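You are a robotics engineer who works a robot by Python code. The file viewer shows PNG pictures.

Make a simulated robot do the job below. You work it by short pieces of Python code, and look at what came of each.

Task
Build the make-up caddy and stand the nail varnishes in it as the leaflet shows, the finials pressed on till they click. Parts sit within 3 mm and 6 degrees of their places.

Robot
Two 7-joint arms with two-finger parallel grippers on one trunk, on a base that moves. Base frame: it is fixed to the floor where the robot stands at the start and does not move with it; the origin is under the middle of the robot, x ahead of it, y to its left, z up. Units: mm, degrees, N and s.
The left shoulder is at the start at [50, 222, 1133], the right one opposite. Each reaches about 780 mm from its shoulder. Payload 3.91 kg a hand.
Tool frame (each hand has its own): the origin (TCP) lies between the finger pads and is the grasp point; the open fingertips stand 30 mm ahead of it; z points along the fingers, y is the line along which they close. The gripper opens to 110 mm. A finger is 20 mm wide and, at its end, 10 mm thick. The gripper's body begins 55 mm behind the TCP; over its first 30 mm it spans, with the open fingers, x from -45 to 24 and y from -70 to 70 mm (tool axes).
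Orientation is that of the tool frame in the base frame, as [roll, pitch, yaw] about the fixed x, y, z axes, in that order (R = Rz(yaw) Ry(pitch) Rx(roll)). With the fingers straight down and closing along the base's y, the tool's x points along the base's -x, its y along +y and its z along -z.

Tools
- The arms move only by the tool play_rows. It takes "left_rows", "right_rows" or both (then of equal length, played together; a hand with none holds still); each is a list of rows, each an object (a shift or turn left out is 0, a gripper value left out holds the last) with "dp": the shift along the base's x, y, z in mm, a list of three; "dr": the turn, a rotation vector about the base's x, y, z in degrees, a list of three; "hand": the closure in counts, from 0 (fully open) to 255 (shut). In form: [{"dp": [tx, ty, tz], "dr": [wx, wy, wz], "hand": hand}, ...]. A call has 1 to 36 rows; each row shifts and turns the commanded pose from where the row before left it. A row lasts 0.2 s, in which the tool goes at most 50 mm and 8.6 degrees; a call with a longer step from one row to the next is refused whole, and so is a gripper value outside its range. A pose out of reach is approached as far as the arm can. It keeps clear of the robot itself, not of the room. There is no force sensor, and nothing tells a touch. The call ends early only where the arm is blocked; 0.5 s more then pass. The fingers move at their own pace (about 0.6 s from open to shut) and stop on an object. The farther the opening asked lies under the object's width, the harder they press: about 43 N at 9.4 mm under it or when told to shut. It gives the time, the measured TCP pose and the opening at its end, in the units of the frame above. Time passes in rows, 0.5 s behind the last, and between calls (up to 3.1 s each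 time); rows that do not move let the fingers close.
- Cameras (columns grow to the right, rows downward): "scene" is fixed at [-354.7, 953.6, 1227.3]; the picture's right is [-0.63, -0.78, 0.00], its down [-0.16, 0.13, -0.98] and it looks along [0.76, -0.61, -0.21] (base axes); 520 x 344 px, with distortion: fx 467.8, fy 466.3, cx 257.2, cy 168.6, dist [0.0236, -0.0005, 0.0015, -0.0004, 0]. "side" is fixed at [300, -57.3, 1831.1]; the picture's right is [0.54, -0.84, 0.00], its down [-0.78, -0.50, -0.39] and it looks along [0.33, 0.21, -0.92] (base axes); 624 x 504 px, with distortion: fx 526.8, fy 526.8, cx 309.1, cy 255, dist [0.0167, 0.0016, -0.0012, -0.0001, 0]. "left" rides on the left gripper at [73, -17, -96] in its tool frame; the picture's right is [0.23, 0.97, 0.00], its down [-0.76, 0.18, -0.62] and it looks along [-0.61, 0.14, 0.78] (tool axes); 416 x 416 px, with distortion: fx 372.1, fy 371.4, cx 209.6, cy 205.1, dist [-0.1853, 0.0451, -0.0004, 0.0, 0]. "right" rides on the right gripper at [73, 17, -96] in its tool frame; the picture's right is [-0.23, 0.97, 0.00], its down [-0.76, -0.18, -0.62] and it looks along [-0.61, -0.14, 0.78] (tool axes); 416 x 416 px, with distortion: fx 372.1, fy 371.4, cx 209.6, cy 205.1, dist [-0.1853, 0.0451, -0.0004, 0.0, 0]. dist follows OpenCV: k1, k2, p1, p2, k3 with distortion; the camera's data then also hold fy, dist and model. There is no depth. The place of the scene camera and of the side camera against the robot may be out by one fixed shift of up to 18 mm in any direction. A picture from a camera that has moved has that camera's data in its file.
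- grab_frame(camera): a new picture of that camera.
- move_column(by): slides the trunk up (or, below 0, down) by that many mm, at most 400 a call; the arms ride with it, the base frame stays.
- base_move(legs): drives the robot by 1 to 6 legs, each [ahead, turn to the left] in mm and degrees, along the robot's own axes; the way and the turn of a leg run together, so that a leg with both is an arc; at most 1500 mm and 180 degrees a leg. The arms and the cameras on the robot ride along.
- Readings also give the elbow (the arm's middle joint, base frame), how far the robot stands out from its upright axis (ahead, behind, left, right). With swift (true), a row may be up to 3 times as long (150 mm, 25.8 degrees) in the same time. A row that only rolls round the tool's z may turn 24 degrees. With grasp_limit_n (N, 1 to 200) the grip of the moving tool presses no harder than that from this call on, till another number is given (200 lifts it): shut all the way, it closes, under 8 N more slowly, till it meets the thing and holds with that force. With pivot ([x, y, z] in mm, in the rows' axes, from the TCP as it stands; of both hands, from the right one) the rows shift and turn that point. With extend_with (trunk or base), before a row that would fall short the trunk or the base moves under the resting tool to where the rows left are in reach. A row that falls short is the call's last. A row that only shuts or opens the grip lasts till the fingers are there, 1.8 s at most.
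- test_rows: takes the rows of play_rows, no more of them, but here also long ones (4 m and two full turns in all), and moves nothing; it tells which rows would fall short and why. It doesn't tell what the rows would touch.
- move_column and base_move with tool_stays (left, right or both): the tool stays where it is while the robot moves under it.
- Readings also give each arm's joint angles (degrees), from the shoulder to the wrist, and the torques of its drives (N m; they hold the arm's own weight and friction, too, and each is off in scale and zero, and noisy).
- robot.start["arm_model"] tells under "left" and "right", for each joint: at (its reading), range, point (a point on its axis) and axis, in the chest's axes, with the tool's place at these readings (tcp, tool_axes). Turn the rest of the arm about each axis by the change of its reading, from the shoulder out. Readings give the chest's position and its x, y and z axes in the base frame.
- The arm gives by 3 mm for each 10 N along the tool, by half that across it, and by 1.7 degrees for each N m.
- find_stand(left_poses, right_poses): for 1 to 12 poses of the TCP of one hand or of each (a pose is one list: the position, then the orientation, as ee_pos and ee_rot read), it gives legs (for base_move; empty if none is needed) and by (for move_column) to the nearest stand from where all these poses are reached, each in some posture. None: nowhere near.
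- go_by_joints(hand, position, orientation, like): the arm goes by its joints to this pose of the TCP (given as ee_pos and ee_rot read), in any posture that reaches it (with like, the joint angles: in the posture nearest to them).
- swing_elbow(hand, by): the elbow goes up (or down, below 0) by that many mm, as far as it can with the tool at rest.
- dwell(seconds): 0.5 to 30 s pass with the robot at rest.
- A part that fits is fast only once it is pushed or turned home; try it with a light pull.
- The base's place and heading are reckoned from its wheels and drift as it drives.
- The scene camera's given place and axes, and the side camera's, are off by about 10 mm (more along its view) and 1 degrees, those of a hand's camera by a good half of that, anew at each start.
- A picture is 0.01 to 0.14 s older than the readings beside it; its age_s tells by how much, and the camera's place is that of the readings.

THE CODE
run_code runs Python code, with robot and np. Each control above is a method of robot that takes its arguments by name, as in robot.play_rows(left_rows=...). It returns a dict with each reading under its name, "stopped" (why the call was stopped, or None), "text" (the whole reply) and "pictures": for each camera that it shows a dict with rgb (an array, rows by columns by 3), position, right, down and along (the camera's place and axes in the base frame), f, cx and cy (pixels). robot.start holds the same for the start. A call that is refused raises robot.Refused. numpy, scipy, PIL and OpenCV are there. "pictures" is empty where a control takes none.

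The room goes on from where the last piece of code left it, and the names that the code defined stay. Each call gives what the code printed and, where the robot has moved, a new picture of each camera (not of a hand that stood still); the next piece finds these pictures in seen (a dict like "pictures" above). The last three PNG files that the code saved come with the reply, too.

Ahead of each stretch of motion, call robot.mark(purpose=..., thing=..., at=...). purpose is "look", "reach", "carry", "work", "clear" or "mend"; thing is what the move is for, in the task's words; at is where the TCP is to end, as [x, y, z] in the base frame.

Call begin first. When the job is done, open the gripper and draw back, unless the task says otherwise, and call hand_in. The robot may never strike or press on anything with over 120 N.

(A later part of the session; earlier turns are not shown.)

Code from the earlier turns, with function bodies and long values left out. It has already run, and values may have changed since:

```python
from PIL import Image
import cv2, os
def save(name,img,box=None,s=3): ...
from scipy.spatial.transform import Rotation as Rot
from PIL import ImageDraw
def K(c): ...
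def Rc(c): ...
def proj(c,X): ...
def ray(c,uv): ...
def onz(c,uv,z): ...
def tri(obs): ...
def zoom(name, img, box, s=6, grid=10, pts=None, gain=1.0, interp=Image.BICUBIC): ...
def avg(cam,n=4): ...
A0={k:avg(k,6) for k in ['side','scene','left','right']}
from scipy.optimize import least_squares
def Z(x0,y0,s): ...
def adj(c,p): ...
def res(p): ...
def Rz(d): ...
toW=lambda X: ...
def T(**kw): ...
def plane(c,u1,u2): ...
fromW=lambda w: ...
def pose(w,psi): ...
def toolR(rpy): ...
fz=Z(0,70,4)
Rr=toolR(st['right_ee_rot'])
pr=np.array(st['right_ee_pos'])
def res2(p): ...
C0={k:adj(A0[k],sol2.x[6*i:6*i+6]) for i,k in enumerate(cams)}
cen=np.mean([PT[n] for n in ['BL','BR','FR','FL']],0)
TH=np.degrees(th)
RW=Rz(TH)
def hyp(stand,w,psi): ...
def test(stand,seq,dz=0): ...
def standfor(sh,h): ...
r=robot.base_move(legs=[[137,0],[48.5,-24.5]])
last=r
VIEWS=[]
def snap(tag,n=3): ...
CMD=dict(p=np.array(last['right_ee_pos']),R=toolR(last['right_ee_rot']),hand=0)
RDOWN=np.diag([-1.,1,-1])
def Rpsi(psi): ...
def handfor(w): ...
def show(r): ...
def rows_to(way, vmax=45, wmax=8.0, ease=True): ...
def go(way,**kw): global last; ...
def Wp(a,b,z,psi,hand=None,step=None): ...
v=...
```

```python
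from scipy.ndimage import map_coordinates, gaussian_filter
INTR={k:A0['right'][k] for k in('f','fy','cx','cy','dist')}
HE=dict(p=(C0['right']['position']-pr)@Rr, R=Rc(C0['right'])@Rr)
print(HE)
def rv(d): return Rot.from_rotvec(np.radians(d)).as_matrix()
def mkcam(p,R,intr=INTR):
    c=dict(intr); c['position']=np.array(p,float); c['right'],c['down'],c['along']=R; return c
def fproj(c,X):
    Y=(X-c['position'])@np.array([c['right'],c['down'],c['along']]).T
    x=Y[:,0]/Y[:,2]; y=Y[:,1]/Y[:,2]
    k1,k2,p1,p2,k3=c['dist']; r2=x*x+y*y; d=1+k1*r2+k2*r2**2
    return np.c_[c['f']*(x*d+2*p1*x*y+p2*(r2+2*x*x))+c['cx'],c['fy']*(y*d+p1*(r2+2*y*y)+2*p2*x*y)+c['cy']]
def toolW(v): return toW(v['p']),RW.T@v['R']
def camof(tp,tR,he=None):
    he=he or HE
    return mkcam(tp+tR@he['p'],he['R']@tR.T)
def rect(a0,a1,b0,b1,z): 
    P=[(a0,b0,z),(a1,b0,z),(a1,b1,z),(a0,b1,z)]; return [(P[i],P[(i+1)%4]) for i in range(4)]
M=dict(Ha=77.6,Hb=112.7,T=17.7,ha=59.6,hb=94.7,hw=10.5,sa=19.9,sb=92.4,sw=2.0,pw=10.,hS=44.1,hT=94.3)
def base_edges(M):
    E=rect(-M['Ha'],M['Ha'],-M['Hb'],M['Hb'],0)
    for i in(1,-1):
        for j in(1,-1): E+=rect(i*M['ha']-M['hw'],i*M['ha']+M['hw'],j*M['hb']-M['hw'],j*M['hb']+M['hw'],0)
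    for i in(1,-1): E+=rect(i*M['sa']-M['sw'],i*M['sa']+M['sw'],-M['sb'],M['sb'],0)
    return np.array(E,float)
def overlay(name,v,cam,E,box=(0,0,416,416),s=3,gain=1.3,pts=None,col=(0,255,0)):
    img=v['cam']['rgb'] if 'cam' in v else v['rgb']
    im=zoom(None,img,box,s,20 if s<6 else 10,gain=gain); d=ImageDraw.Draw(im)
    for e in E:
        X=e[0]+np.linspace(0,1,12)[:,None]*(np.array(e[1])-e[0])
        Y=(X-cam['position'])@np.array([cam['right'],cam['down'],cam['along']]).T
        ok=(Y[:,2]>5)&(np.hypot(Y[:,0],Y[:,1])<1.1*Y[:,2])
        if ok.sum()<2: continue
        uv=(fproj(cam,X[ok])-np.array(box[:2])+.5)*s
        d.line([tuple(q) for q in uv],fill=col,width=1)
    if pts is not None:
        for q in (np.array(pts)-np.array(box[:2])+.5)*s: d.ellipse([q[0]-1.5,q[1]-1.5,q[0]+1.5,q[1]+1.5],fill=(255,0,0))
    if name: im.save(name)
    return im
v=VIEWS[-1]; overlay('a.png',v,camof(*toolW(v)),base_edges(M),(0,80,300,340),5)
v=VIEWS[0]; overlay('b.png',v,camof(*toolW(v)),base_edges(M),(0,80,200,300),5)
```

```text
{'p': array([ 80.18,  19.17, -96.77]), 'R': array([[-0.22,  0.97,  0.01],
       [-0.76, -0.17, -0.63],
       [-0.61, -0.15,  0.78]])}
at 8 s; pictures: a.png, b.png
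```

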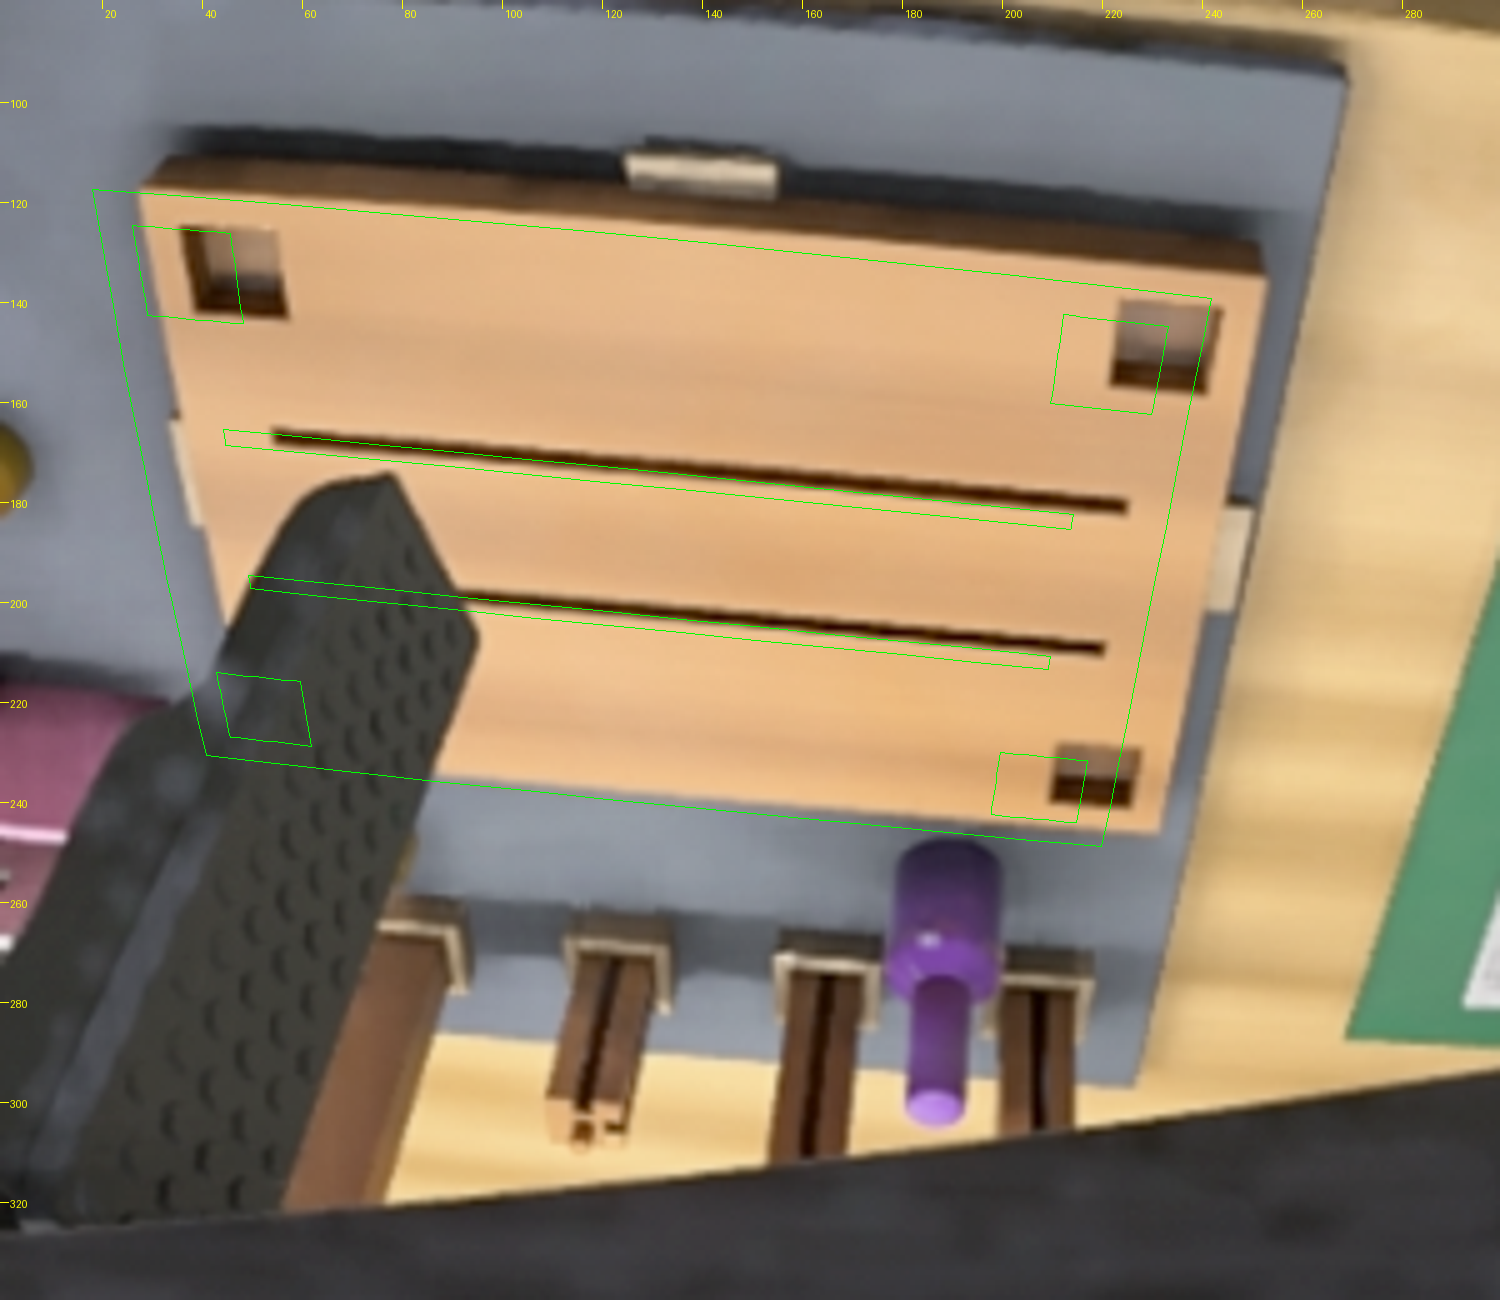

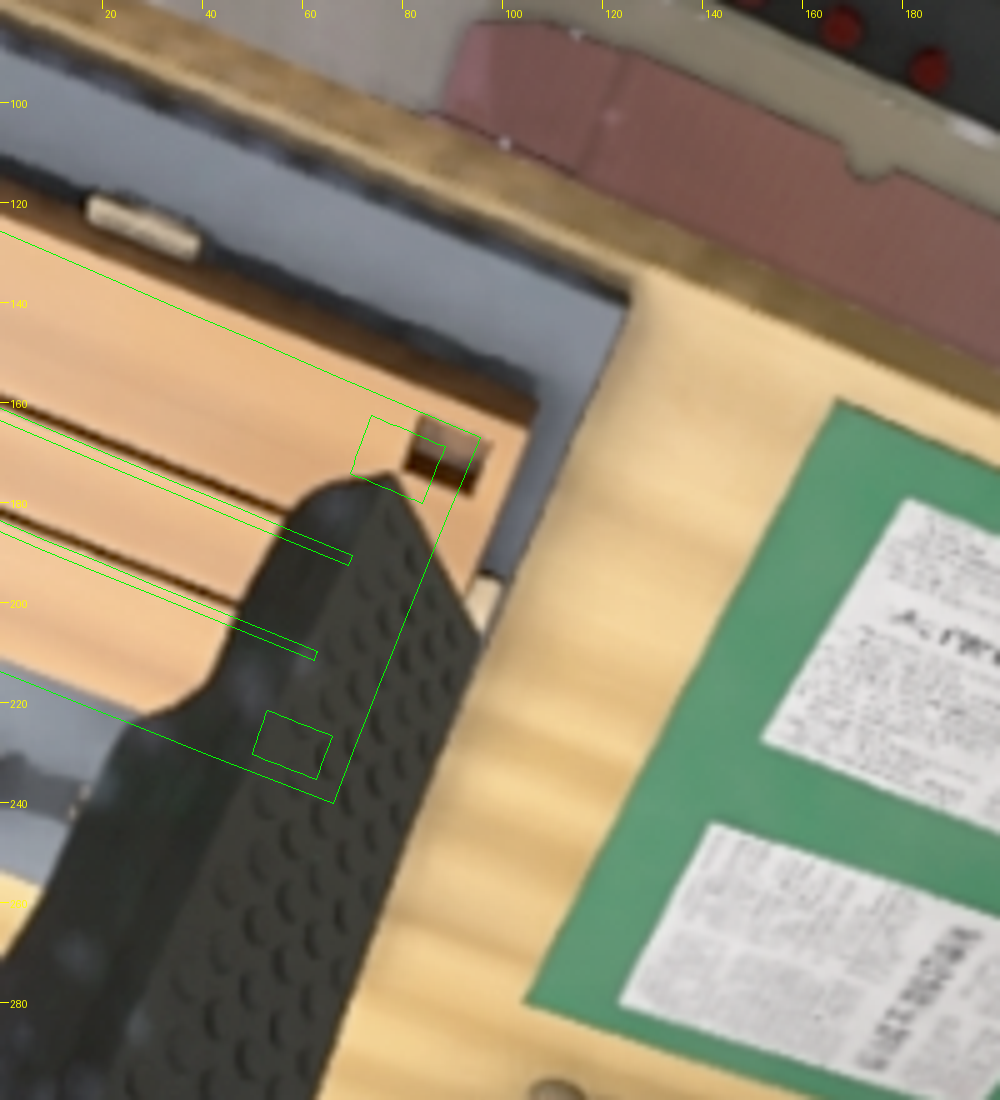

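```python
z5=Z(0,80,5)
def setW(c,t):
    global cen,TH,RW
    cen=np.array(c,float); TH=float(t); RW=Rz(TH)
v=VIEWS[-1]
P3=np.array([(-77.6,-112.7,0),(-77.6,112.7,0),(77.6,112.7,0),(-59.6,-94.7,0),(-59.6,94.7,0),(59.6,94.7,0),(-19.9,-92.4,0),(-19.9,92.4,0),(19.9,92.4,0)])
UV=np.array([z5(138,190),z5(1267,277),z5(1160,832),z5(235,272),z5(1165,347),z5(1095,775),z5(272,435),z5(1128,507),z5(1105,649)])
cb=camof(v['p'],v['R'])
s_=least_squares(lambda p:(fproj(cb,p[:3]+P3@Rz(p[3]).T)-UV).ravel(),np.r_[cen,TH])
print(s_.x,s_.fun.round(1)); setW(s_.x[:3],s_.x[3])
go([Wp(-50,52,185,8)]); snap('way2')
go([Wp(70,36,160,0)]); snap('way3')
ims=[overlay(None,v,camof(*toolW(v)),base_edges(M),s=2) for v in VIEWS[-2:]]
Image.fromarray(np.hstack(ims)).save('a.png')
```

```text
[467.12 396.47 822.76  18.99] [-0.1 -0.4 -0.1 -0.1 -0.1  0.4  0.1  0.1 -0.3 -0.1  0.1  0.2  0.3  0.2 -0.  -0.2  0.1 -0.1]
t 9.6 stopped None W [-49.42  51.3  184.84] err(W) [ 0.58 -0.7  -0.16] rot err [-0.06 -0.31 -0.19] width 110.0 chest z 1131.9
   q [96.9, 51.1, -85.7, 112.4, -82.5, 97.3, -85.4] tau [11.54, -2.28, 6.44, -0.76, 0.05, 0.09, -0.12]
t 10.7 stopped None W [ 71.35  34.07 157.34] err(W) [ 1.35 -1.93 -2.66] rot err [-0.1   0.1   0.01] width 110.0 chest z 1132.2
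   q [94.5, 53.2, -89.1, 90.6, -87.2, 94.6, -102.0] tau [12.54, -0.95, 6.52, -0.64, 0.05, -0.09, -0.05]
at 11 s; pictures: scene, right, side, a.png
```

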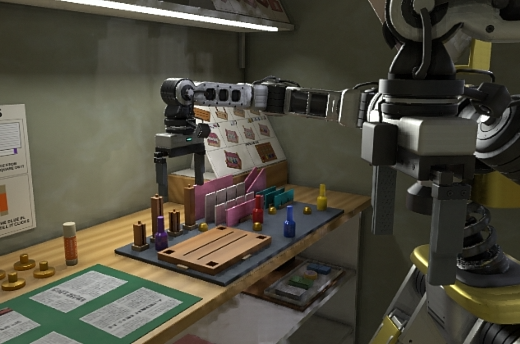

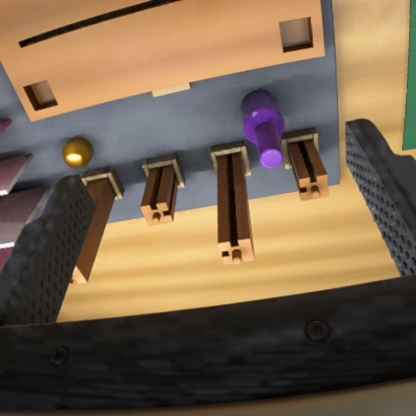

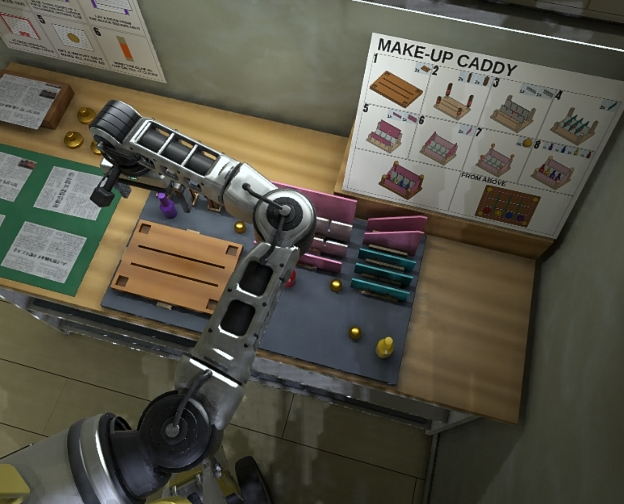

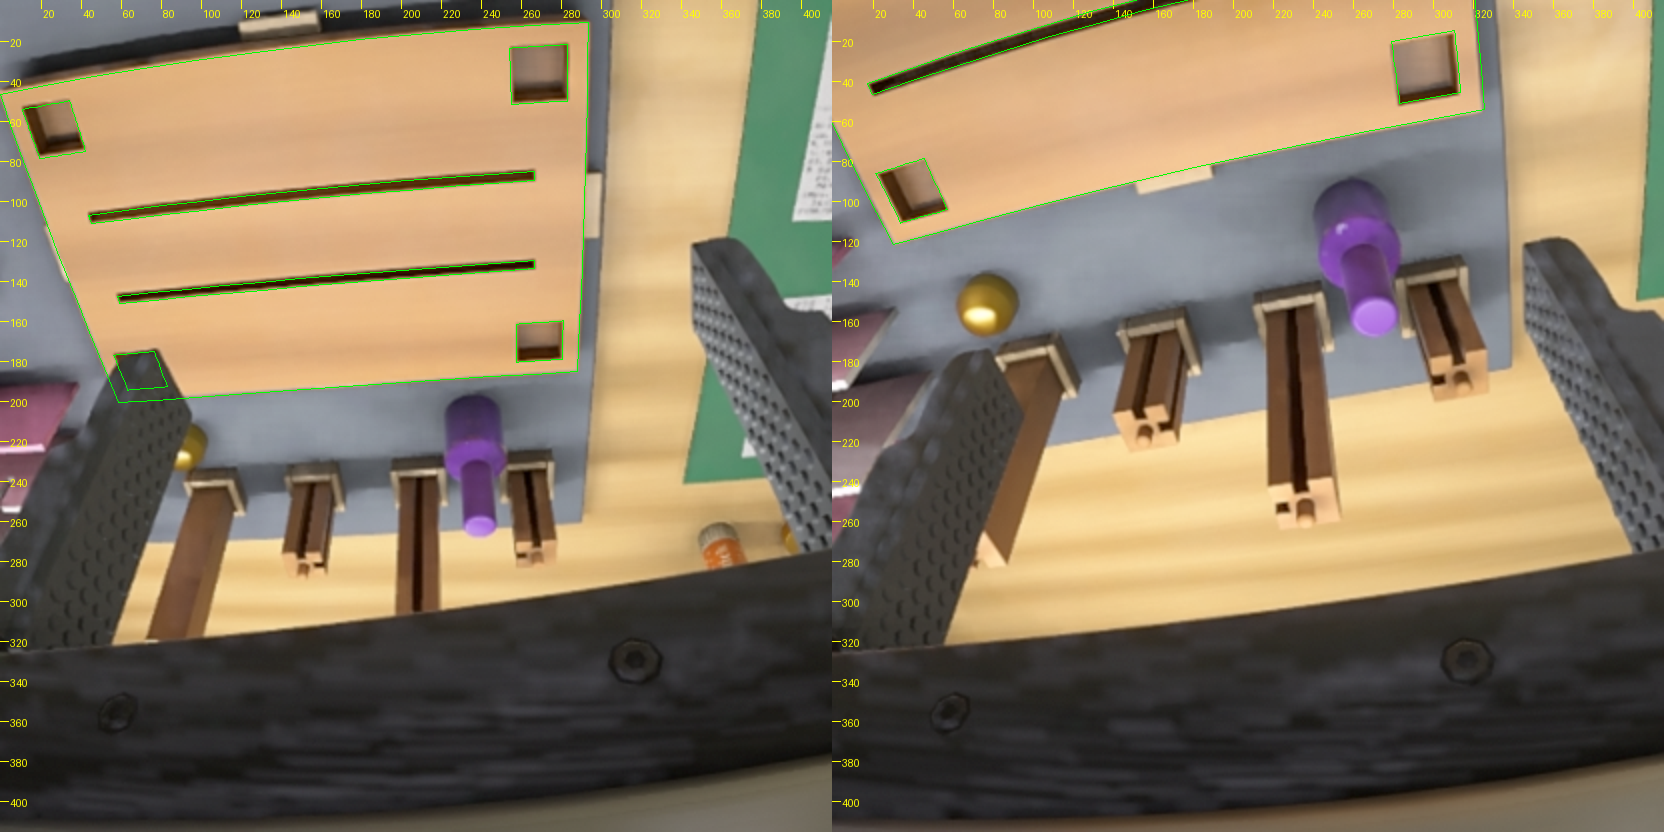

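```python
for v in VIEWS: print(v['tag'],(v['cam']['position']-v['p'])@v['R'],(v['cam']['position']-v['cmd'][0])@v['cmd'][1])
v=VIEWS[-1]
c=avg('right',3); print(c['position'],v['cam']['position'],seen['right']['position'])
zoom('a.png',c['rgb'],(120,110,350,280),6,10,gain=1.3)
print(np.abs(c['rgb'].astype(float)-v['cam']['rgb']).mean())
print(cv2.phaseCorrelate(c['rgb'][:200,:330,0].astype(float),v['cam']['rgb'][:200,:330,0].astype(float)))
```

```text
stand [ 73.9   17.29 -96.4 ] [ 73.9   17.29 -96.4 ]
way1 [ 72.14  18.35 -95.3 ] [ 70.83  18.73 -94.69]
way2 [ 71.25  17.48 -95.41] [ 71.21  17.11 -94.84]
way3 [ 72.44  18.79 -97.81] [ 70.92  17.01 -95.24]
[ 449.   446.3 1078. ] [ 449.   446.3 1078. ] [ 449.   446.3 1078. ]
1.456680689102564
((-0.00744538526771521, 0.01169254241463591), 0.9968372219595523)
at 11 s; pictures: a.png
```

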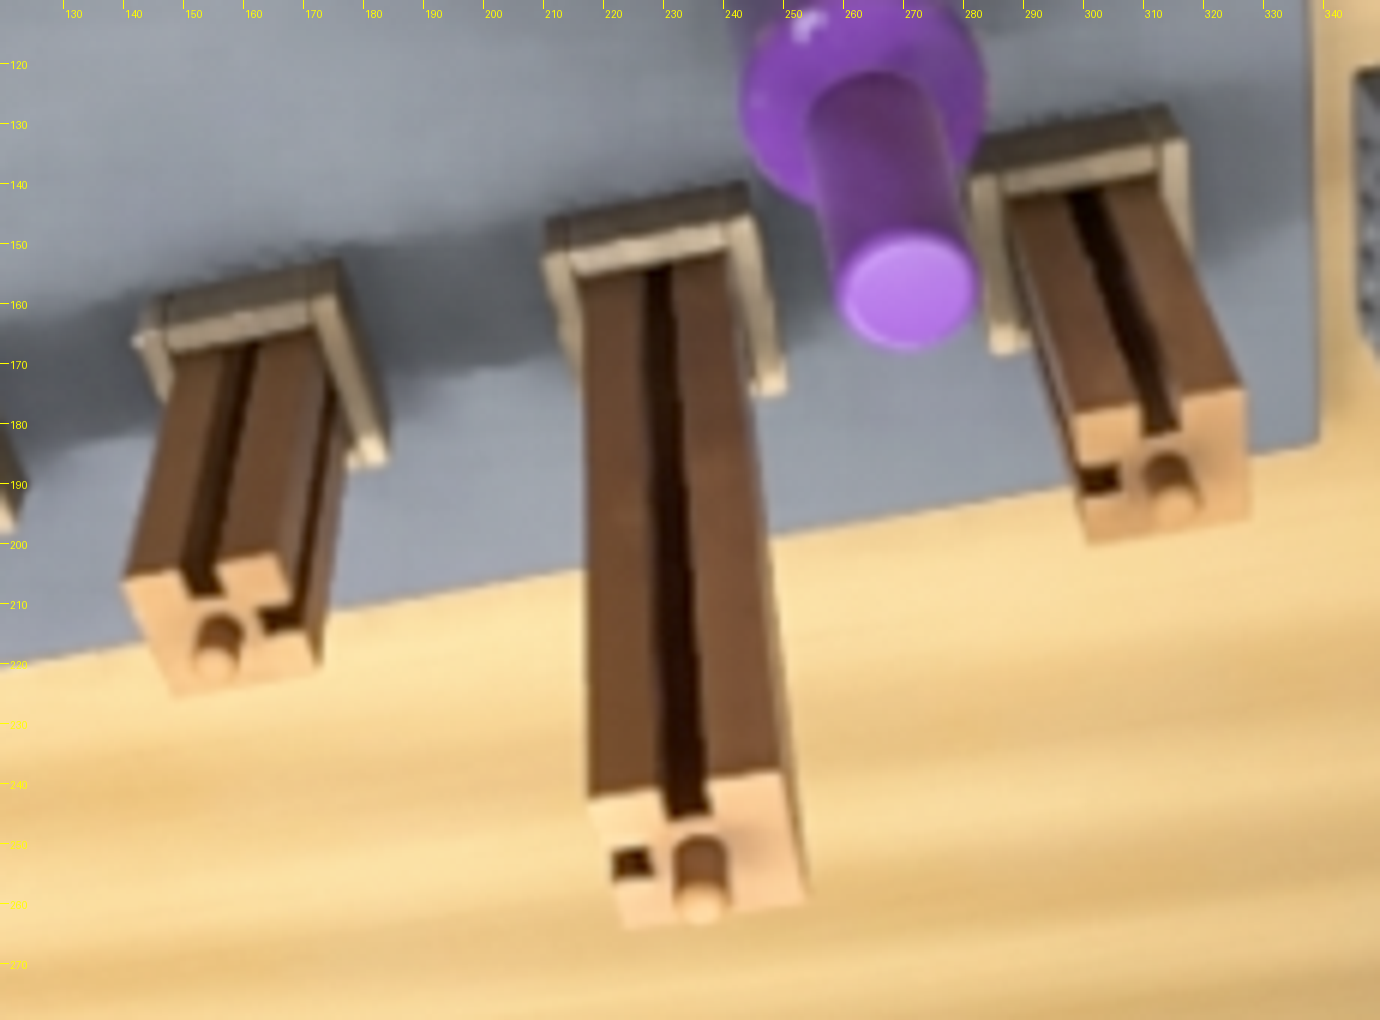

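```python
NOMp=np.array([72.6,17.4,-96.0]); _r=np.array([-0.2266,0.974,0]); _a=np.array([-0.6065,-0.1412,0.7825]); 
NOMR=Rc(dict(right=_r,down=np.cross(_a,_r),along=_a))
def toolB(v):
    R=Rc(v['cam']).T@NOMR; return v['cam']['position']-R@NOMp,R
def toolW(v):
    p,R=toolB(v); return toW(p),RW.T@R
def boxhs(x0,x1,y0,y1,z0,z1):
    return np.array([[1,0,0],[-1,0,0],[0,1,0],[0,-1,0],[0,0,1],[0,0,-1]],float),np.array([x1,-x0,y1,-y0,z1,-z0],float)
def prismhs(poly,t):
    N=[[0,1,0],[0,-1,0]];D=[t/2,t/2]; poly=np.array(poly,float); c=poly.mean(0)
    for i in range(len(poly)):
        p,q=poly[i],poly[(i+1)%len(poly)]; n=np.array([q[1]-p[1],p[0]-q[0]]); n/=np.linalg.norm(n)
        if n@(c-p)>0:n=-n
        N.append([n[0],0,n[1]]);D.append(n@p)
    return np.array(N,float),np.array(D)
def cylhs(r,z0,z1,n=10):
    t=np.arange(n)*2*np.pi/n
    return np.r_[np.c_[np.cos(t),np.sin(t),0*t],[[0,0,1],[0,0,-1]]],np.r_[np.full(n,r),z1,-z0]
def xf(S,p,R): N=S[0]@R.T; return N,S[1]+N@p
def blocked(X,C,S,shr=0.15):
    N,D=S; d=C-X; L=np.linalg.norm(d,axis=1); d=d/L[:,None]
    den=d@N.T; num=(D-shr)-X@N.T
    with np.errstate(divide='ignore',invalid='ignore'): t=num/den
    t0=np.max(np.where(den<-1e-9,t,0),1); t1=np.min(np.where(den>1e-9,t,1e9),1); t1=np.minimum(t1,L)
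    par=np.any((np.abs(den)<=1e-9)&(num<0),1)
    return (np.maximum(t0,0)<t1)&~par
M.update(gw=2.0,gd=5.0,LS=61.8,LT=112.0,t=3.0,wL=92.,wF=56.,wB=80.5,pitch=47.35,nw=2.0,nz=30.,kL=89.2,kF=50.5,kB=99.5,tL=56.5,tH=44.3,tn=22.,sL=54.5,s0=43.,s1=100.,sf=10.)
def loop(P): return [(P[i],P[(i+1)%len(P)]) for i in range(len(P))]
def outline(k,M):
    if k in('wF','wB'):
        L,H=M['wL'],M[k]; P=[(-L,0),(L,0),(L,H)]
        for j in(1,0,-1):
            c=j*M['pitch']; P+=[(c+M['nw']+2,H),(c+M['nw'],H-3),(c+M['nw'],M['nz']),(c-M['nw'],M['nz']),(c-M['nw'],H-3),(c-M['nw']-2,H)]
        return P+[(-L,H)]
    if k in('kF','kB'): L,H=M['kL'],M[k]; return [(-L,0),(L,0),(L,H),(-L,H)]
    if k=='teal':
        L,H=M['tL'],M['tH']; P=[(-L,0)]
        for c in(-M['sa'],M['sa']): P+=[(c-M['nw'],0),(c-M['nw'],M['tn']),(c+M['nw'],M['tn']),(c+M['nw'],0)]
        return P+[(L,0),(L,H),(-L,H)]
    if k=='side': L=M['sL']; return [(-L,0),(L,0),(L,M['s1']),(L-M['sf'],M['s1']),(-L,M['s0'])]
def edges(k,M):
    if k=='base': return base_edges(M)
    if k in('LS','LT'):
        w,g,d,h=M['pw'],M['gw'],M['gd'],M[k]
        P=[(w,w),(-w,w),(-w,g),(-w+d,g),(-w+d,-g),(-w,-g),(-w,-w),(-g,-w),(-g,-w+d),(g,-w+d),(g,-w),(w,-w)]
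        E=loop([(x,y,h) for x,y in P])+[((P[i][0],P[i][1],14),(P[i][0],P[i][1],h)) for i in(0,1,2,5,6,7,10,11)]
        return np.array(E,float)
    if k in('wF','wB','kF','kB','teal','side'):
        P=outline(k,M); return np.array(loop([(x,M['t']/2,z) for x,z in P])+loop([(x,-M['t']/2,z) for x,z in P]),float)
    return np.zeros((0,2,3))
def solids(k,M):
    if k=='base': return [boxhs(-M['Ha'],M['Ha'],-M['Hb'],M['Hb'],-M['T'],0)]
    if k in('LS','LT'): w=M['pw']; return [boxhs(-w,w,-w,w,0,M[k]),cylhs(3.5,M[k],M[k]+8,6)]
    if k in('wF','wB'):
        L,H,t=M['wL'],M[k],M['t']/2; xs=[-L]+[j*M['pitch']+s*M['nw'] for j in(-1,0,1) for s in(-1,1)]+[L]
        return [boxhs(-L,L,-t,t,0,M['nz'])]+[boxhs(xs[2*i],xs[2*i+1],-t,t,0,H) for i in range(4)]
    if k=='teal': return [boxhs(-M['tL'],M['tL'],-M['t']/2,M['t']/2,0,M['tH'])]
    if k in('kF','kB','side'): return [prismhs(outline(k,M),M['t'])]
    if k=='bottle': return [cylhs(15.5,0,46),cylhs(9,46,79.5)]
    if k=='fin': return [cylhs(13,0,22)]
ZM=-17.7
PARTS=dict(base=['base',[0,0,0,0,0,0]],
 p1=['LS',[155,89.7,ZM,0,0,0]],p2=['LT',[155,31.5,ZM,0,0,0]],p3=['LS',[155,-25.6,ZM,0,0,-90]],p4=['LT',[155,-83.9,ZM,0,0,90]],
 kF=['kF',[76.8,-229,ZM,0,0,-90]],wF=['wF',[112.3,-229,ZM,0,0,-90]],wB=['wB',[144.3,-229,ZM,0,0,-90]],kB=['kB',[189.3,-229,ZM,0,0,-90]],
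 t1=['teal',[53,-401.2,ZM,0,0,-90]],t2=['teal',[85.5,-401.1,ZM,0,0,-90]],t3=['teal',[117.7,-401.1,ZM,0,0,-90]],
 s1=['side',[154,-401.2,ZM,0,0,-90]],s2=['side',[189.6,-401.2,ZM,0,0,-90]],
 purple=['bottle',[114.8,62,ZM,0,0,0]],red=['bottle',[32.4,-222.4,ZM,0,0,0]],yellow=['bottle',[-57.4,-435.5,ZM,0,0,0]],blue=['bottle',[-90,-178.4,ZM,0,0,0]],
 f1=['fin',[117.2,-92.1,ZM,0,0,0]],f2=['fin',[1.4,-171.9,ZM,0,0,0]],f3=['fin',[43.9,-316.7,ZM,0,0,0]],f4=['fin',[-40.2,-375.2,ZM,0,0,0]])
for k in PARTS: PARTS[k][1]=np.array(PARTS[k][1],float)
def poseRT(q): return q[:3],Rot.from_euler('xyz',q[3:6],degrees=True).as_matrix()
STATIC=[boxhs(155-16,155+16,b-16,b+16,ZM,ZM+12) for b in(89.7,31.5,-25.6,-83.9)]
STATIC+=[boxhs(a-9,a+9,-229-42,-229+42,ZM,ZM+14) for a in(76.8,112.3,144.3,189.3)]+[boxhs(a-9,a+9,-401-42,-401+42,ZM,ZM+14) for a in(53,85.5,117.7,154,189.6)]
def handsolids(w):
    S=[boxhs(-45,25.5,-90,90,-110,-58)]
    for s in(1,-1):
        y0,y1=sorted((s*(w/2-1.2),s*(w/2+12.5))); S.append(boxhs(-11.7,11.7,y0,y1,-60,32))
        y0,y1=sorted((s*(w/2-1.2),s*(w/2+18))); S.append(boxhs(-12,12,y0,y1,-60,8))
    return S
def visible(X,cam,sol):
    C=cam['position']; Y=(X-C)@np.array([cam['right'],cam['down'],cam['along']]).T
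    ok=(Y[:,2]>10)&(np.hypot(Y[:,0],Y[:,1])<1.05*Y[:,2])
    for S in sol:
        i=np.nonzero(ok)[0]
        if len(i)==0:break
        ok[i[blocked(X[i],C,S)]]=False
    return ok
def sample(E,cam,step=3.0,margin=2.0):
    idx=[];ts=[]
    for i,e in enumerate(E):
        dist=np.linalg.norm((e[0]+e[1])/2-cam['position']); dv=(e[0]+e[1])/2-cam['position']; dv/=dist
        d=e[1]-e[0]; Lp=np.linalg.norm(d-(d@dv)*dv)*cam['f']/dist
        if Lp<2*margin+0.5: continue
        n=max(1,int((Lp-2*margin)/step)); t=(margin+(np.arange(n)+.5)/n*(Lp-2*margin))/Lp
        idx+=[i]*n; ts+=list(t)
    return np.array(idx,int),np.array(ts)
def findedge(img,uv,n,rng=2.5,thr=6):
    s=np.arange(-rng-1,rng+1.01,0.25); tg=np.c_[-n[:,1],n[:,0]]
    prof=0
    for o in(-1,0,1):
        P=uv[:,None,:]+s[None,:,None]*n[:,None,:]+o*tg[:,None,:]
        prof=prof+np.stack([map_coordinates(img[...,c],[P[...,1],P[...,0]],order=1,mode='nearest') for c in range(3)],-1)/3
    g=np.linalg.norm(prof[:,4:]-prof[:,:-4],axis=2); ss=s[2:-2]
    from scipy.ndimage import gaussian_filter1d
    g=gaussian_filter1d(g,1.5,axis=1,mode='nearest')
    pk=(g[:,1:-1]>=g[:,:-2])&(g[:,1:-1]>g[:,2:])
    sc_=np.where(pk,np.sqrt(g[:,1:-1])*np.exp(-0.5*(ss[1:-1]/(rng*0.7))**2),0)
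    j=sc_.argmax(1)+1; I=np.arange(len(j)); a,b,c=g[I,j-1],g[I,j],g[I,j+1]
    off=ss[j]+0.25*0.5*(a-c)/np.minimum(a-2*b+c,-1e-6)
    ok=(sc_.max(1)>0)&(b>thr)
    return off,ok,b
def prep(v):
    if 'lin' not in v:
        im=(v['cam']['rgb'] if 'cam' in v else v['rgb']).astype(float); v['lin']=im
    return v['lin']
def measure(v,cam,Es,sol,rng=2.5,thr=8,sep=2.2):
    # Es: dict name-> edges in W. returns dict name-> (idx,t,uv,n,weight)
    tmp={};alluv=[];alln=[];allid=[];k0=0
    H_,W_=prep(v).shape[:2]
    for nm,E in Es.items():
        if len(E)==0: continue
        i,t=sample(E,cam)
        if len(i)==0: continue
        X=E[i,0]+t[:,None]*(E[i,1]-E[i,0]); ok=visible(X,cam,sol)
        i,t,X=i[ok],t[ok],X[ok]
        if len(i)==0: continue
        d=E[i,1]-E[i,0]; d/=np.linalg.norm(d,axis=1)[:,None]
        uv=fproj(cam,X); tg=fproj(cam,X+0.2*d)-uv; tg/=np.linalg.norm(tg,axis=1)[:,None]; n=np.c_[-tg[:,1],tg[:,0]]
        ok=(uv[:,0]>4)&(uv[:,0]<W_-5)&(uv[:,1]>4)&(uv[:,1]<H_-5)
        if ok.sum()==0: continue
        tmp[nm]=(i[ok],t[ok],uv[ok],n[ok]); alluv.append(uv[ok]); alln.append(n[ok]); allid.append(i[ok]+k0); k0+=len(E)
    if not tmp: return {}
    alluv=np.vstack(alluv);alln=np.vstack(alln);allid=np.concatenate(allid); out={}; k=0
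    for nm,(i,t,uv,n) in tmp.items():
        D=alluv[None]-uv[:,None]; dn=np.abs((D*n[:,None]).sum(2)); dt=np.abs(D[...,0]*n[:,None,1]-D[...,1]*n[:,None,0])
        amb=((dn<sep)&(dt<2.0)&(allid[None]!=allid[k:k+len(i),None])&(np.abs(n@alln.T)>0.8)).any(1); k+=len(i)
        off,ok,g=findedge(prep(v),uv,n,rng,thr); ok&=~amb
        if ok.sum(): out[nm]=(i[ok],t[ok],(uv+off[:,None]*n)[ok],n[ok],np.clip(g[ok]/30,0.4,1))
    return out
def partE(nm,parts=None,M_=None):
    k,q=(parts or PARTS)[nm]; p,R=poseRT(q); return edges(k,M_ or M)@R.T+p
def allsolids(parts,tp,tR,w,skip=()):
    S=list(STATIC)
    for nm,(k,q) in parts.items():
        if nm in skip: continue
        p,R=poseRT(q); S+=[xf(s,p,R) for s in solids(k,M)]
    if tp is not None: S+=[xf(s,tp,tR) for s in handsolids(w)]
    return S
v=VIEWS[-1]; tp,tR=toolW(v); cam=camof(tp,tR)
Es={n:partE(n) for n in ['base','p1','p2','p3','p4']}
m=measure(v,cam,Es,allsolids(PARTS,tp,tR,v['w']))
overlay('a.png',v,cam,np.vstack(list(Es.values())),(0,0,360,300),4,pts=np.vstack([x[2] for x in m.values()]))
```

```text
at 11 s; pictures: a.png
```

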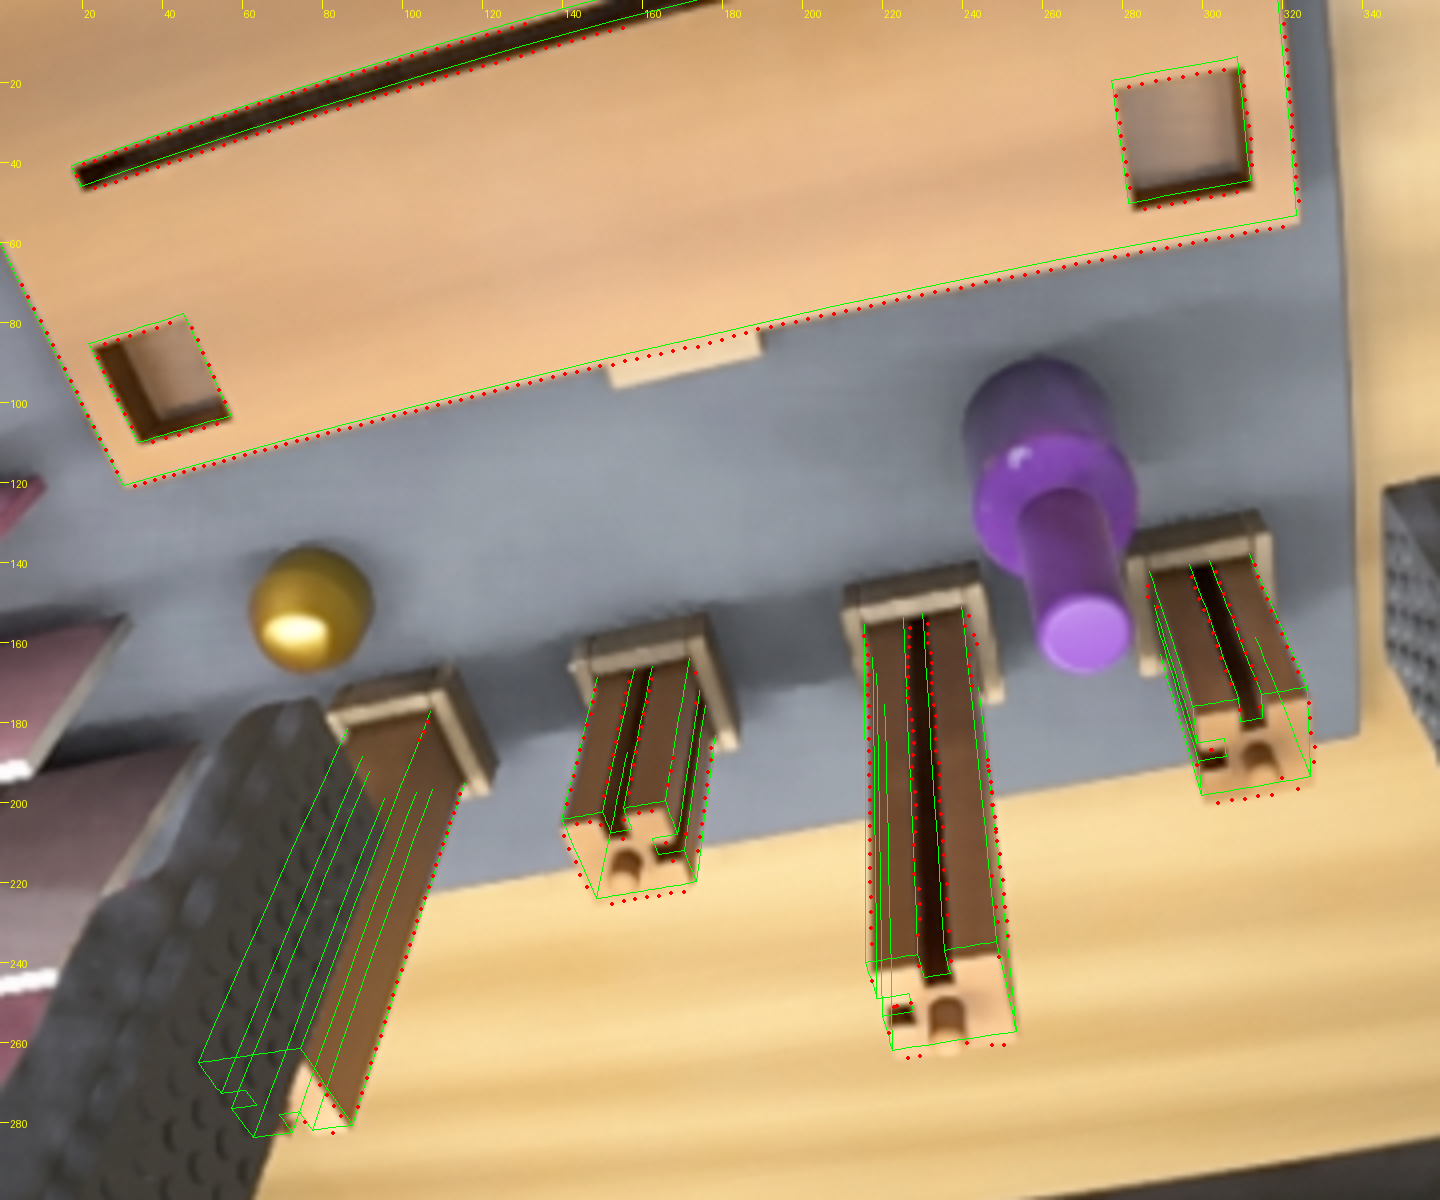

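```python
from scipy.sparse import lil_matrix
HE0=dict(p=HE['p'].copy(),R=HE['R'].copy())
S=dict(he=np.zeros(6),w=np.r_[cen,TH])
PRI=dict(he=(np.zeros(6),np.array([2,2,2,.6,.6,.6])),w=(S['w'].copy(),np.array([20,20,20,3.])))
for k,x in M.items(): S[k]=np.array([x],float); PRI[k]=(S[k].copy(),np.array([1.5]))
INST={}
def addinst(nm,kind,q,sig,hand=False):
    INST[nm]=dict(kind=kind,hand=hand); S[nm]=np.array(q,float); PRI[nm]=(S[nm].copy(),np.array(sig,float))
for nm,(k,q) in PARTS.items():
    addinst(nm+'@0',k,q,[1e-4]*6 if nm=='base' else [2,2,0.3,0.3,0.3,0.7])
WORLD={nm:nm+'@0' for nm in PARTS}
FING=[((10,55,30),fz(1383,208)),((-10,55,30),fz(1386,378)),((10,-55,30),fz(312,418)),((-10,-55,30),fz(384,550))]
FINGP=np.array([f[0] for f in FING],float); FINGU=np.array([f[1] for f in FING])
VS=np.array([.3,.3,.3,.06,.06,.06])
def reg(v):
    v['id']='v%d'%[i for i,u in enumerate(VIEWS) if u is v][0]; S[v['id']]=np.zeros(6); PRI[v['id']]=(np.zeros(6),VS.copy()); v['inst']=dict(WORLD)
for v in VIEWS: reg(v)
def getHE(S): return dict(p=HE0['p']+S['he'][:3],R=HE0['R']@rv(S['he'][3:]).T)
def getM(S): return {k:S[k][0] for k in M}
def vtool(v,S,raw=False):
    if 'tb' not in v: v['tb']=toolB(v)
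    p,R=v['tb']; Rw=Rz(S['w'][3]); d=np.zeros(6) if raw else S[v['id']]
    return (p-S['w'][:3])@Rw+d[:3],rv(d[3:])@Rw.T@R
def instRT(nm,S,tp,tR):
    p,R=poseRT(S[nm])
    return (tp+tR@p,tR@R) if INST[nm]['hand'] else (p,R)
_EC={}
def edgesC(k,Mx):
    key=(k,)+tuple(Mx.values())
    if key not in _EC:
        if len(_EC)>3000:_EC.clear()
        _EC[key]=edges(k,Mx)
    return _EC[key]
def vscene(v,S,names=None):
    tp,tR=vtool(v,S); cam=camof(tp,tR,getHE(S)); Mx=getM(S); Es={}
    for nm in (names if names is not None else v['inst'].values()):
        p,R=instRT(nm,S,tp,tR); Es[nm]=edgesC(INST[nm]['kind'],Mx)@R.T+p
    return tp,tR,cam,Es
def vsolids(v,S):
    tp,tR=vtool(v,S); Mx=getM(S); sol=list(STATIC)+[xf(s,tp,tR) for s in handsolids(v['w'])]
    for nm in v['inst'].values():
        p,R=instRT(nm,S,tp,tR); sol+=[xf(s,p,R) for s in solids(INST[nm]['kind'],Mx)]
    return sol
def vmeasure(v,rng=2.5,only=None,**kw):
    tp,tR,cam,Es=vscene(v,S); m=measure(v,cam,Es,vsolids(v,S),rng,**kw)
    v['m']={k:x for k,x in m.items() if (only is None or k.split('@')[0] in only) and k.split('@')[0] not in v.get('skip',())}
def vres(v,S,split=False):
    tp,tR,cam,Es=vscene(v,S,list(v['m'])); r={}
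    for nm,(i,t,uv,n,w) in v['m'].items():
        E=Es[nm]; X=E[i,0]+t[:,None]*(E[i,1]-E[i,0]); r[nm]=((fproj(cam,X)-uv)*n).sum(1)*(1 if split else w)
    if split: return r
    return np.concatenate(list(r.values())) if r else np.zeros(0)
SIG=1.0
def solve(views,free,it=5,c=0.35):
    free=[k for k in dict.fromkeys(free)]; off={}; n=0
    for k in free: off[k]=n; n+=len(S[k])
    for _ in range(it):
        H=np.zeros((n,n)); g=np.zeros(n)
        for v in views:
            r0=vres(v,S)
            if len(r0)==0: continue
            w=1/(1+(r0/c)**2)/SIG**2
            ks=[k for k in free if k in('he','w',v['id']) or k in v['m'] or k in M]
            cols=[];J=[]
            for k in ks:
                for j in range(len(S[k])):
                    S[k][j]+=1e-3; d=(vres(v,S)-r0)/1e-3; S[k][j]-=1e-3
                    cols.append(off[k]+j);J.append(d)
            J=np.array(J); cols=np.array(cols)
            H[np.ix_(cols,cols)]+=(J*w)@J.T; g[cols]+=(J*w)@r0
        if 'he' in free:
            f=lambda:((fproj(camof(np.zeros(3),np.eye(3),getHE(S)),FINGP)-FINGU)/2.0).ravel()
            r0=f();J=[]
            for j in range(6): S['he'][j]+=1e-3;J.append((f()-r0)/1e-3);S['he'][j]-=1e-3
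            J=np.array(J);o=off['he'];H[o:o+6,o:o+6]+=J@J.T;g[o:o+6]+=J@r0
        for k in free:
            o=off[k];m0,sg=PRI[k];I=np.arange(o,o+len(m0));H[I,I]+=1/sg**2;g[I]+=(S[k]-m0)/sg**2
        dx=-np.linalg.solve(H,g)
        for k in free: S[k]+=dx[off[k]:off[k]+len(S[k])]
        if np.abs(dx).max()<0.005:break
    sd=np.sqrt(np.diag(np.linalg.inv(H))); 
    return {k:sd[off[k]:off[k]+len(S[k])] for k in free}
def sync():
    global HE
    HE=getHE(S); M.update(getM(S)); setW(S['w'][:3],S['w'][3])
def vshow(name,v,box=(0,0,416,416),s=3,gain=1.3,lines=True):
    tp,tR,cam,Es=vscene(v,S); sol=vsolids(v,S); segs=[]
    im=zoom(None,v['cam']['rgb'],box,s,20 if s<6 else 10,gain=gain); d=ImageDraw.Draw(im)
    if lines:
      for nm,E in Es.items():
        if len(E)==0: continue
        i,t=sample(E,cam,1.5,0.2)
        if len(i)==0: continue
        X=E[i,0]+t[:,None]*(E[i,1]-E[i,0]); X=X[visible(X,cam,sol)]
        for q in (fproj(cam,X)-np.array(box[:2])+.5)*s: d.point([tuple(q),(q[0]+1,q[1])],fill=(0,255,255) if INST[nm]['hand'] else (0,255,0))
    if name: im.save(name)
    return im
BD=['Ha','Hb','ha','hb','hw','sa','sb','sw']; PD=['pw','gw','gd','LS','LT']
import time; t0=time.time()
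posts=['p1','p2','p3','p4']
for rng in(3.5,2,1.5):
    for v in VIEWS: vmeasure(v,rng,only=['base']+posts)
    sd=solve(VIEWS,['he','w']+BD+PD+[p+'@0' for p in posts]+[v['id'] for v in VIEWS],c=rng/4)
sync()
for k in sd: print(k,S[k],sd[k])
print(HE['p'],time.time()-t0)
for v in VIEWS: print(v['tag'],{k:(len(r),round(float(np.median(np.abs(r))),2)) for k,r in vres(v,S,True).items()})
vshow('a.png',VIEWS[-1],(0,0,360,300),4)
```

```text
he [ 0.85  0.46  0.18  0.18 -0.3   0.07] [0.67 0.49 0.9  0.08 0.11 0.12]
w [468.23 396.94 822.92  18.77] [0.7  0.53 1.12 0.13]
Ha [77.83] [0.16]
Hb [112.82] [0.24]
ha [59.9] [0.15]
hb [94.82] [0.22]
hw [10.45] [0.07]
sa [19.98] [0.06]
sb [92.55] [0.45]
sw [2.26] [0.04]
pw [9.84] [0.06]
gw [2.27] [0.07]
gd [4.71] [0.35]
LS [63.14] [0.69]
LT [113.22] [0.73]
p1@0 [154.95  89.86 -17.67  -0.03  -0.     0.06] [0.73 0.33 0.29 0.25 0.29 0.64]
p2@0 [154.87  31.96 -17.66  -0.08   0.03  -0.07] [0.91 0.25 0.29 0.16 0.28 0.54]
p3@0 [154.93 -26.06 -17.67   0.     0.02 -90.16] [0.7  0.34 0.29 0.29 0.25 0.59]
p4@0 [154.57 -84.05 -17.69   0.02   0.05  89.69] [0.8  0.51 0.29 0.27 0.22 0.63]
v0 [ 0.09  0.11  0.03  0.03 -0.01  0.02] [0.29 0.29 0.29 0.06 0.05 0.06]
v1 [-0.08 -0.4  -0.06 -0.05  0.02 -0.07] [0.26 0.26 0.26 0.05 0.05 0.04]
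v2 [ 0.07  0.28  0.29  0.03 -0.03  0.03] [0.22 0.22 0.23 0.05 0.05 0.04]
v3 [-0.09  0.   -0.26  0.    0.02  0.01] [0.27 0.27 0.24 0.05 0.06 0.05]
[ 81.03  19.63 -96.59] 6.606679677963257
stand {'base@0': (105, 0.14)}
way1 {'base@0': (404, 0.11), 'p1@0': (26, 0.21), 'p2@0': (40, 0.11), 'p3@0': (30, 0.17), 'p4@0': (25, 0.11)}
way2 {'base@0': (593, 0.08), 'p1@0': (40, 0.15), 'p2@0': (69, 0.13), 'p3@0': (36, 0.17), 'p4@0': (56, 0.17)}
way3 {'base@0': (277, 0.07), 'p1@0': (51, 0.14), 'p2@0': (113, 0.18), 'p3@0': (79, 0.14), 'p4@0': (36, 0.06)}
at 11 s; pictures: a.png
```

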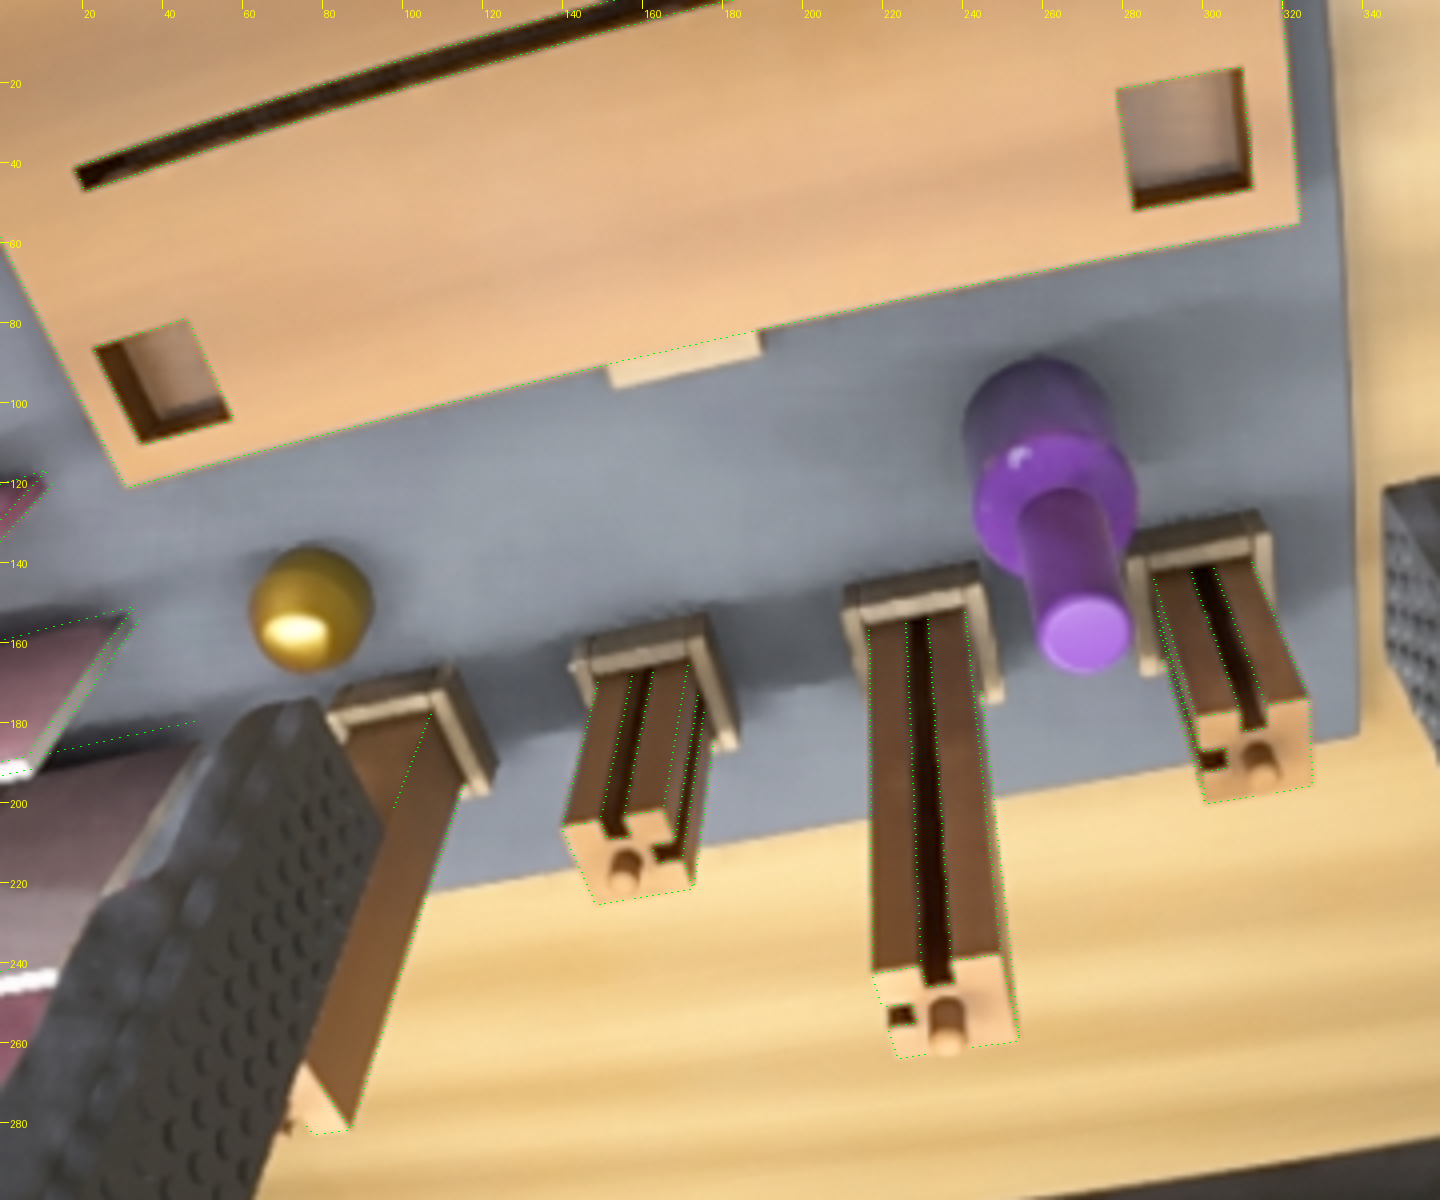

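```python
offs=[];roffs=[]
for v in VIEWS[1:]:
    p,R=toolB(v); offs.append(p-v['cmd'][0]); roffs.append(Rot.from_matrix(R@v['cmd'][1].T).as_rotvec(degrees=True)); print(offs[-1],roffs[-1])
CMD['p']=CMD['p']+np.mean(offs,0); CMD['R']=rv(np.mean(roffs,0))@CMD['R']
def look(tag,only=None,free=(),rngs=(3,1.5),n=3,quiet=False):
    v=snap(tag,n); reg(v)
    p,R=toolB(v)
    for rng in rngs:
        vmeasure(v,rng,only); solve([v],[v['id']]+list(free),c=rng/4)
    tp,tR=vtool(v,S)
    if not quiet:
        print(tag,'read-cmd',(p-CMD['p'])@RW,Rot.from_matrix(R@CMD['R'].T).as_rotvec(degrees=True)@RW,'| vis delta',S[v['id']],'| tcp',tp)
        print('   ',{k:(len(r),round(float(np.median(np.abs(r))),2)) for k,r in vres(v,S,True).items()})
    return v
robot.mark(purpose='reach',thing='tall post',at=[float(x) for x in fromW([155,32,95])])
go([Wp(155,32,138,0,handfor(38))],vmax=30)
v=look('over p2',only=['base']+posts)
vshow('a.png',v,s=3)
```

```text
[ 0.53  2.3  -1.29] [ 0.11  0.03 -0.01]
[ 1.88  0.12 -0.82] [ 0.02 -0.26 -0.23]
[ 1.71 -0.26 -0.8 ] [-0.21  0.01 -0.07]
t 11.8 stopped None W [152.43  30.01 138.68] err(W) [-2.57 -1.99  0.68] rot err [-0.   -0.    0.23] width 37.7 chest z 1132.2
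   q [92.0, 47.5, -89.5, 67.6, -89.4, 92.3, -119.4] tau [14.2, -0.9, 6.05, -0.23, 0.04, -0.09, 0.0]
over p2 read-cmd [-0.62 -2.57  2.72] [-0.    0.04  0.25] | vis delta [-1.01  0.8  -0.66  0.05  0.05 -0.05] | tcp [153.37  30.23 140.07]
    {'base@0': (6, 0.06), 'p1@0': (80, 0.15), 'p2@0': (121, 0.22), 'p3@0': (90, 0.15), 'p4@0': (77, 0.13)}
at 12 s; pictures: scene, right, side, a.png
```

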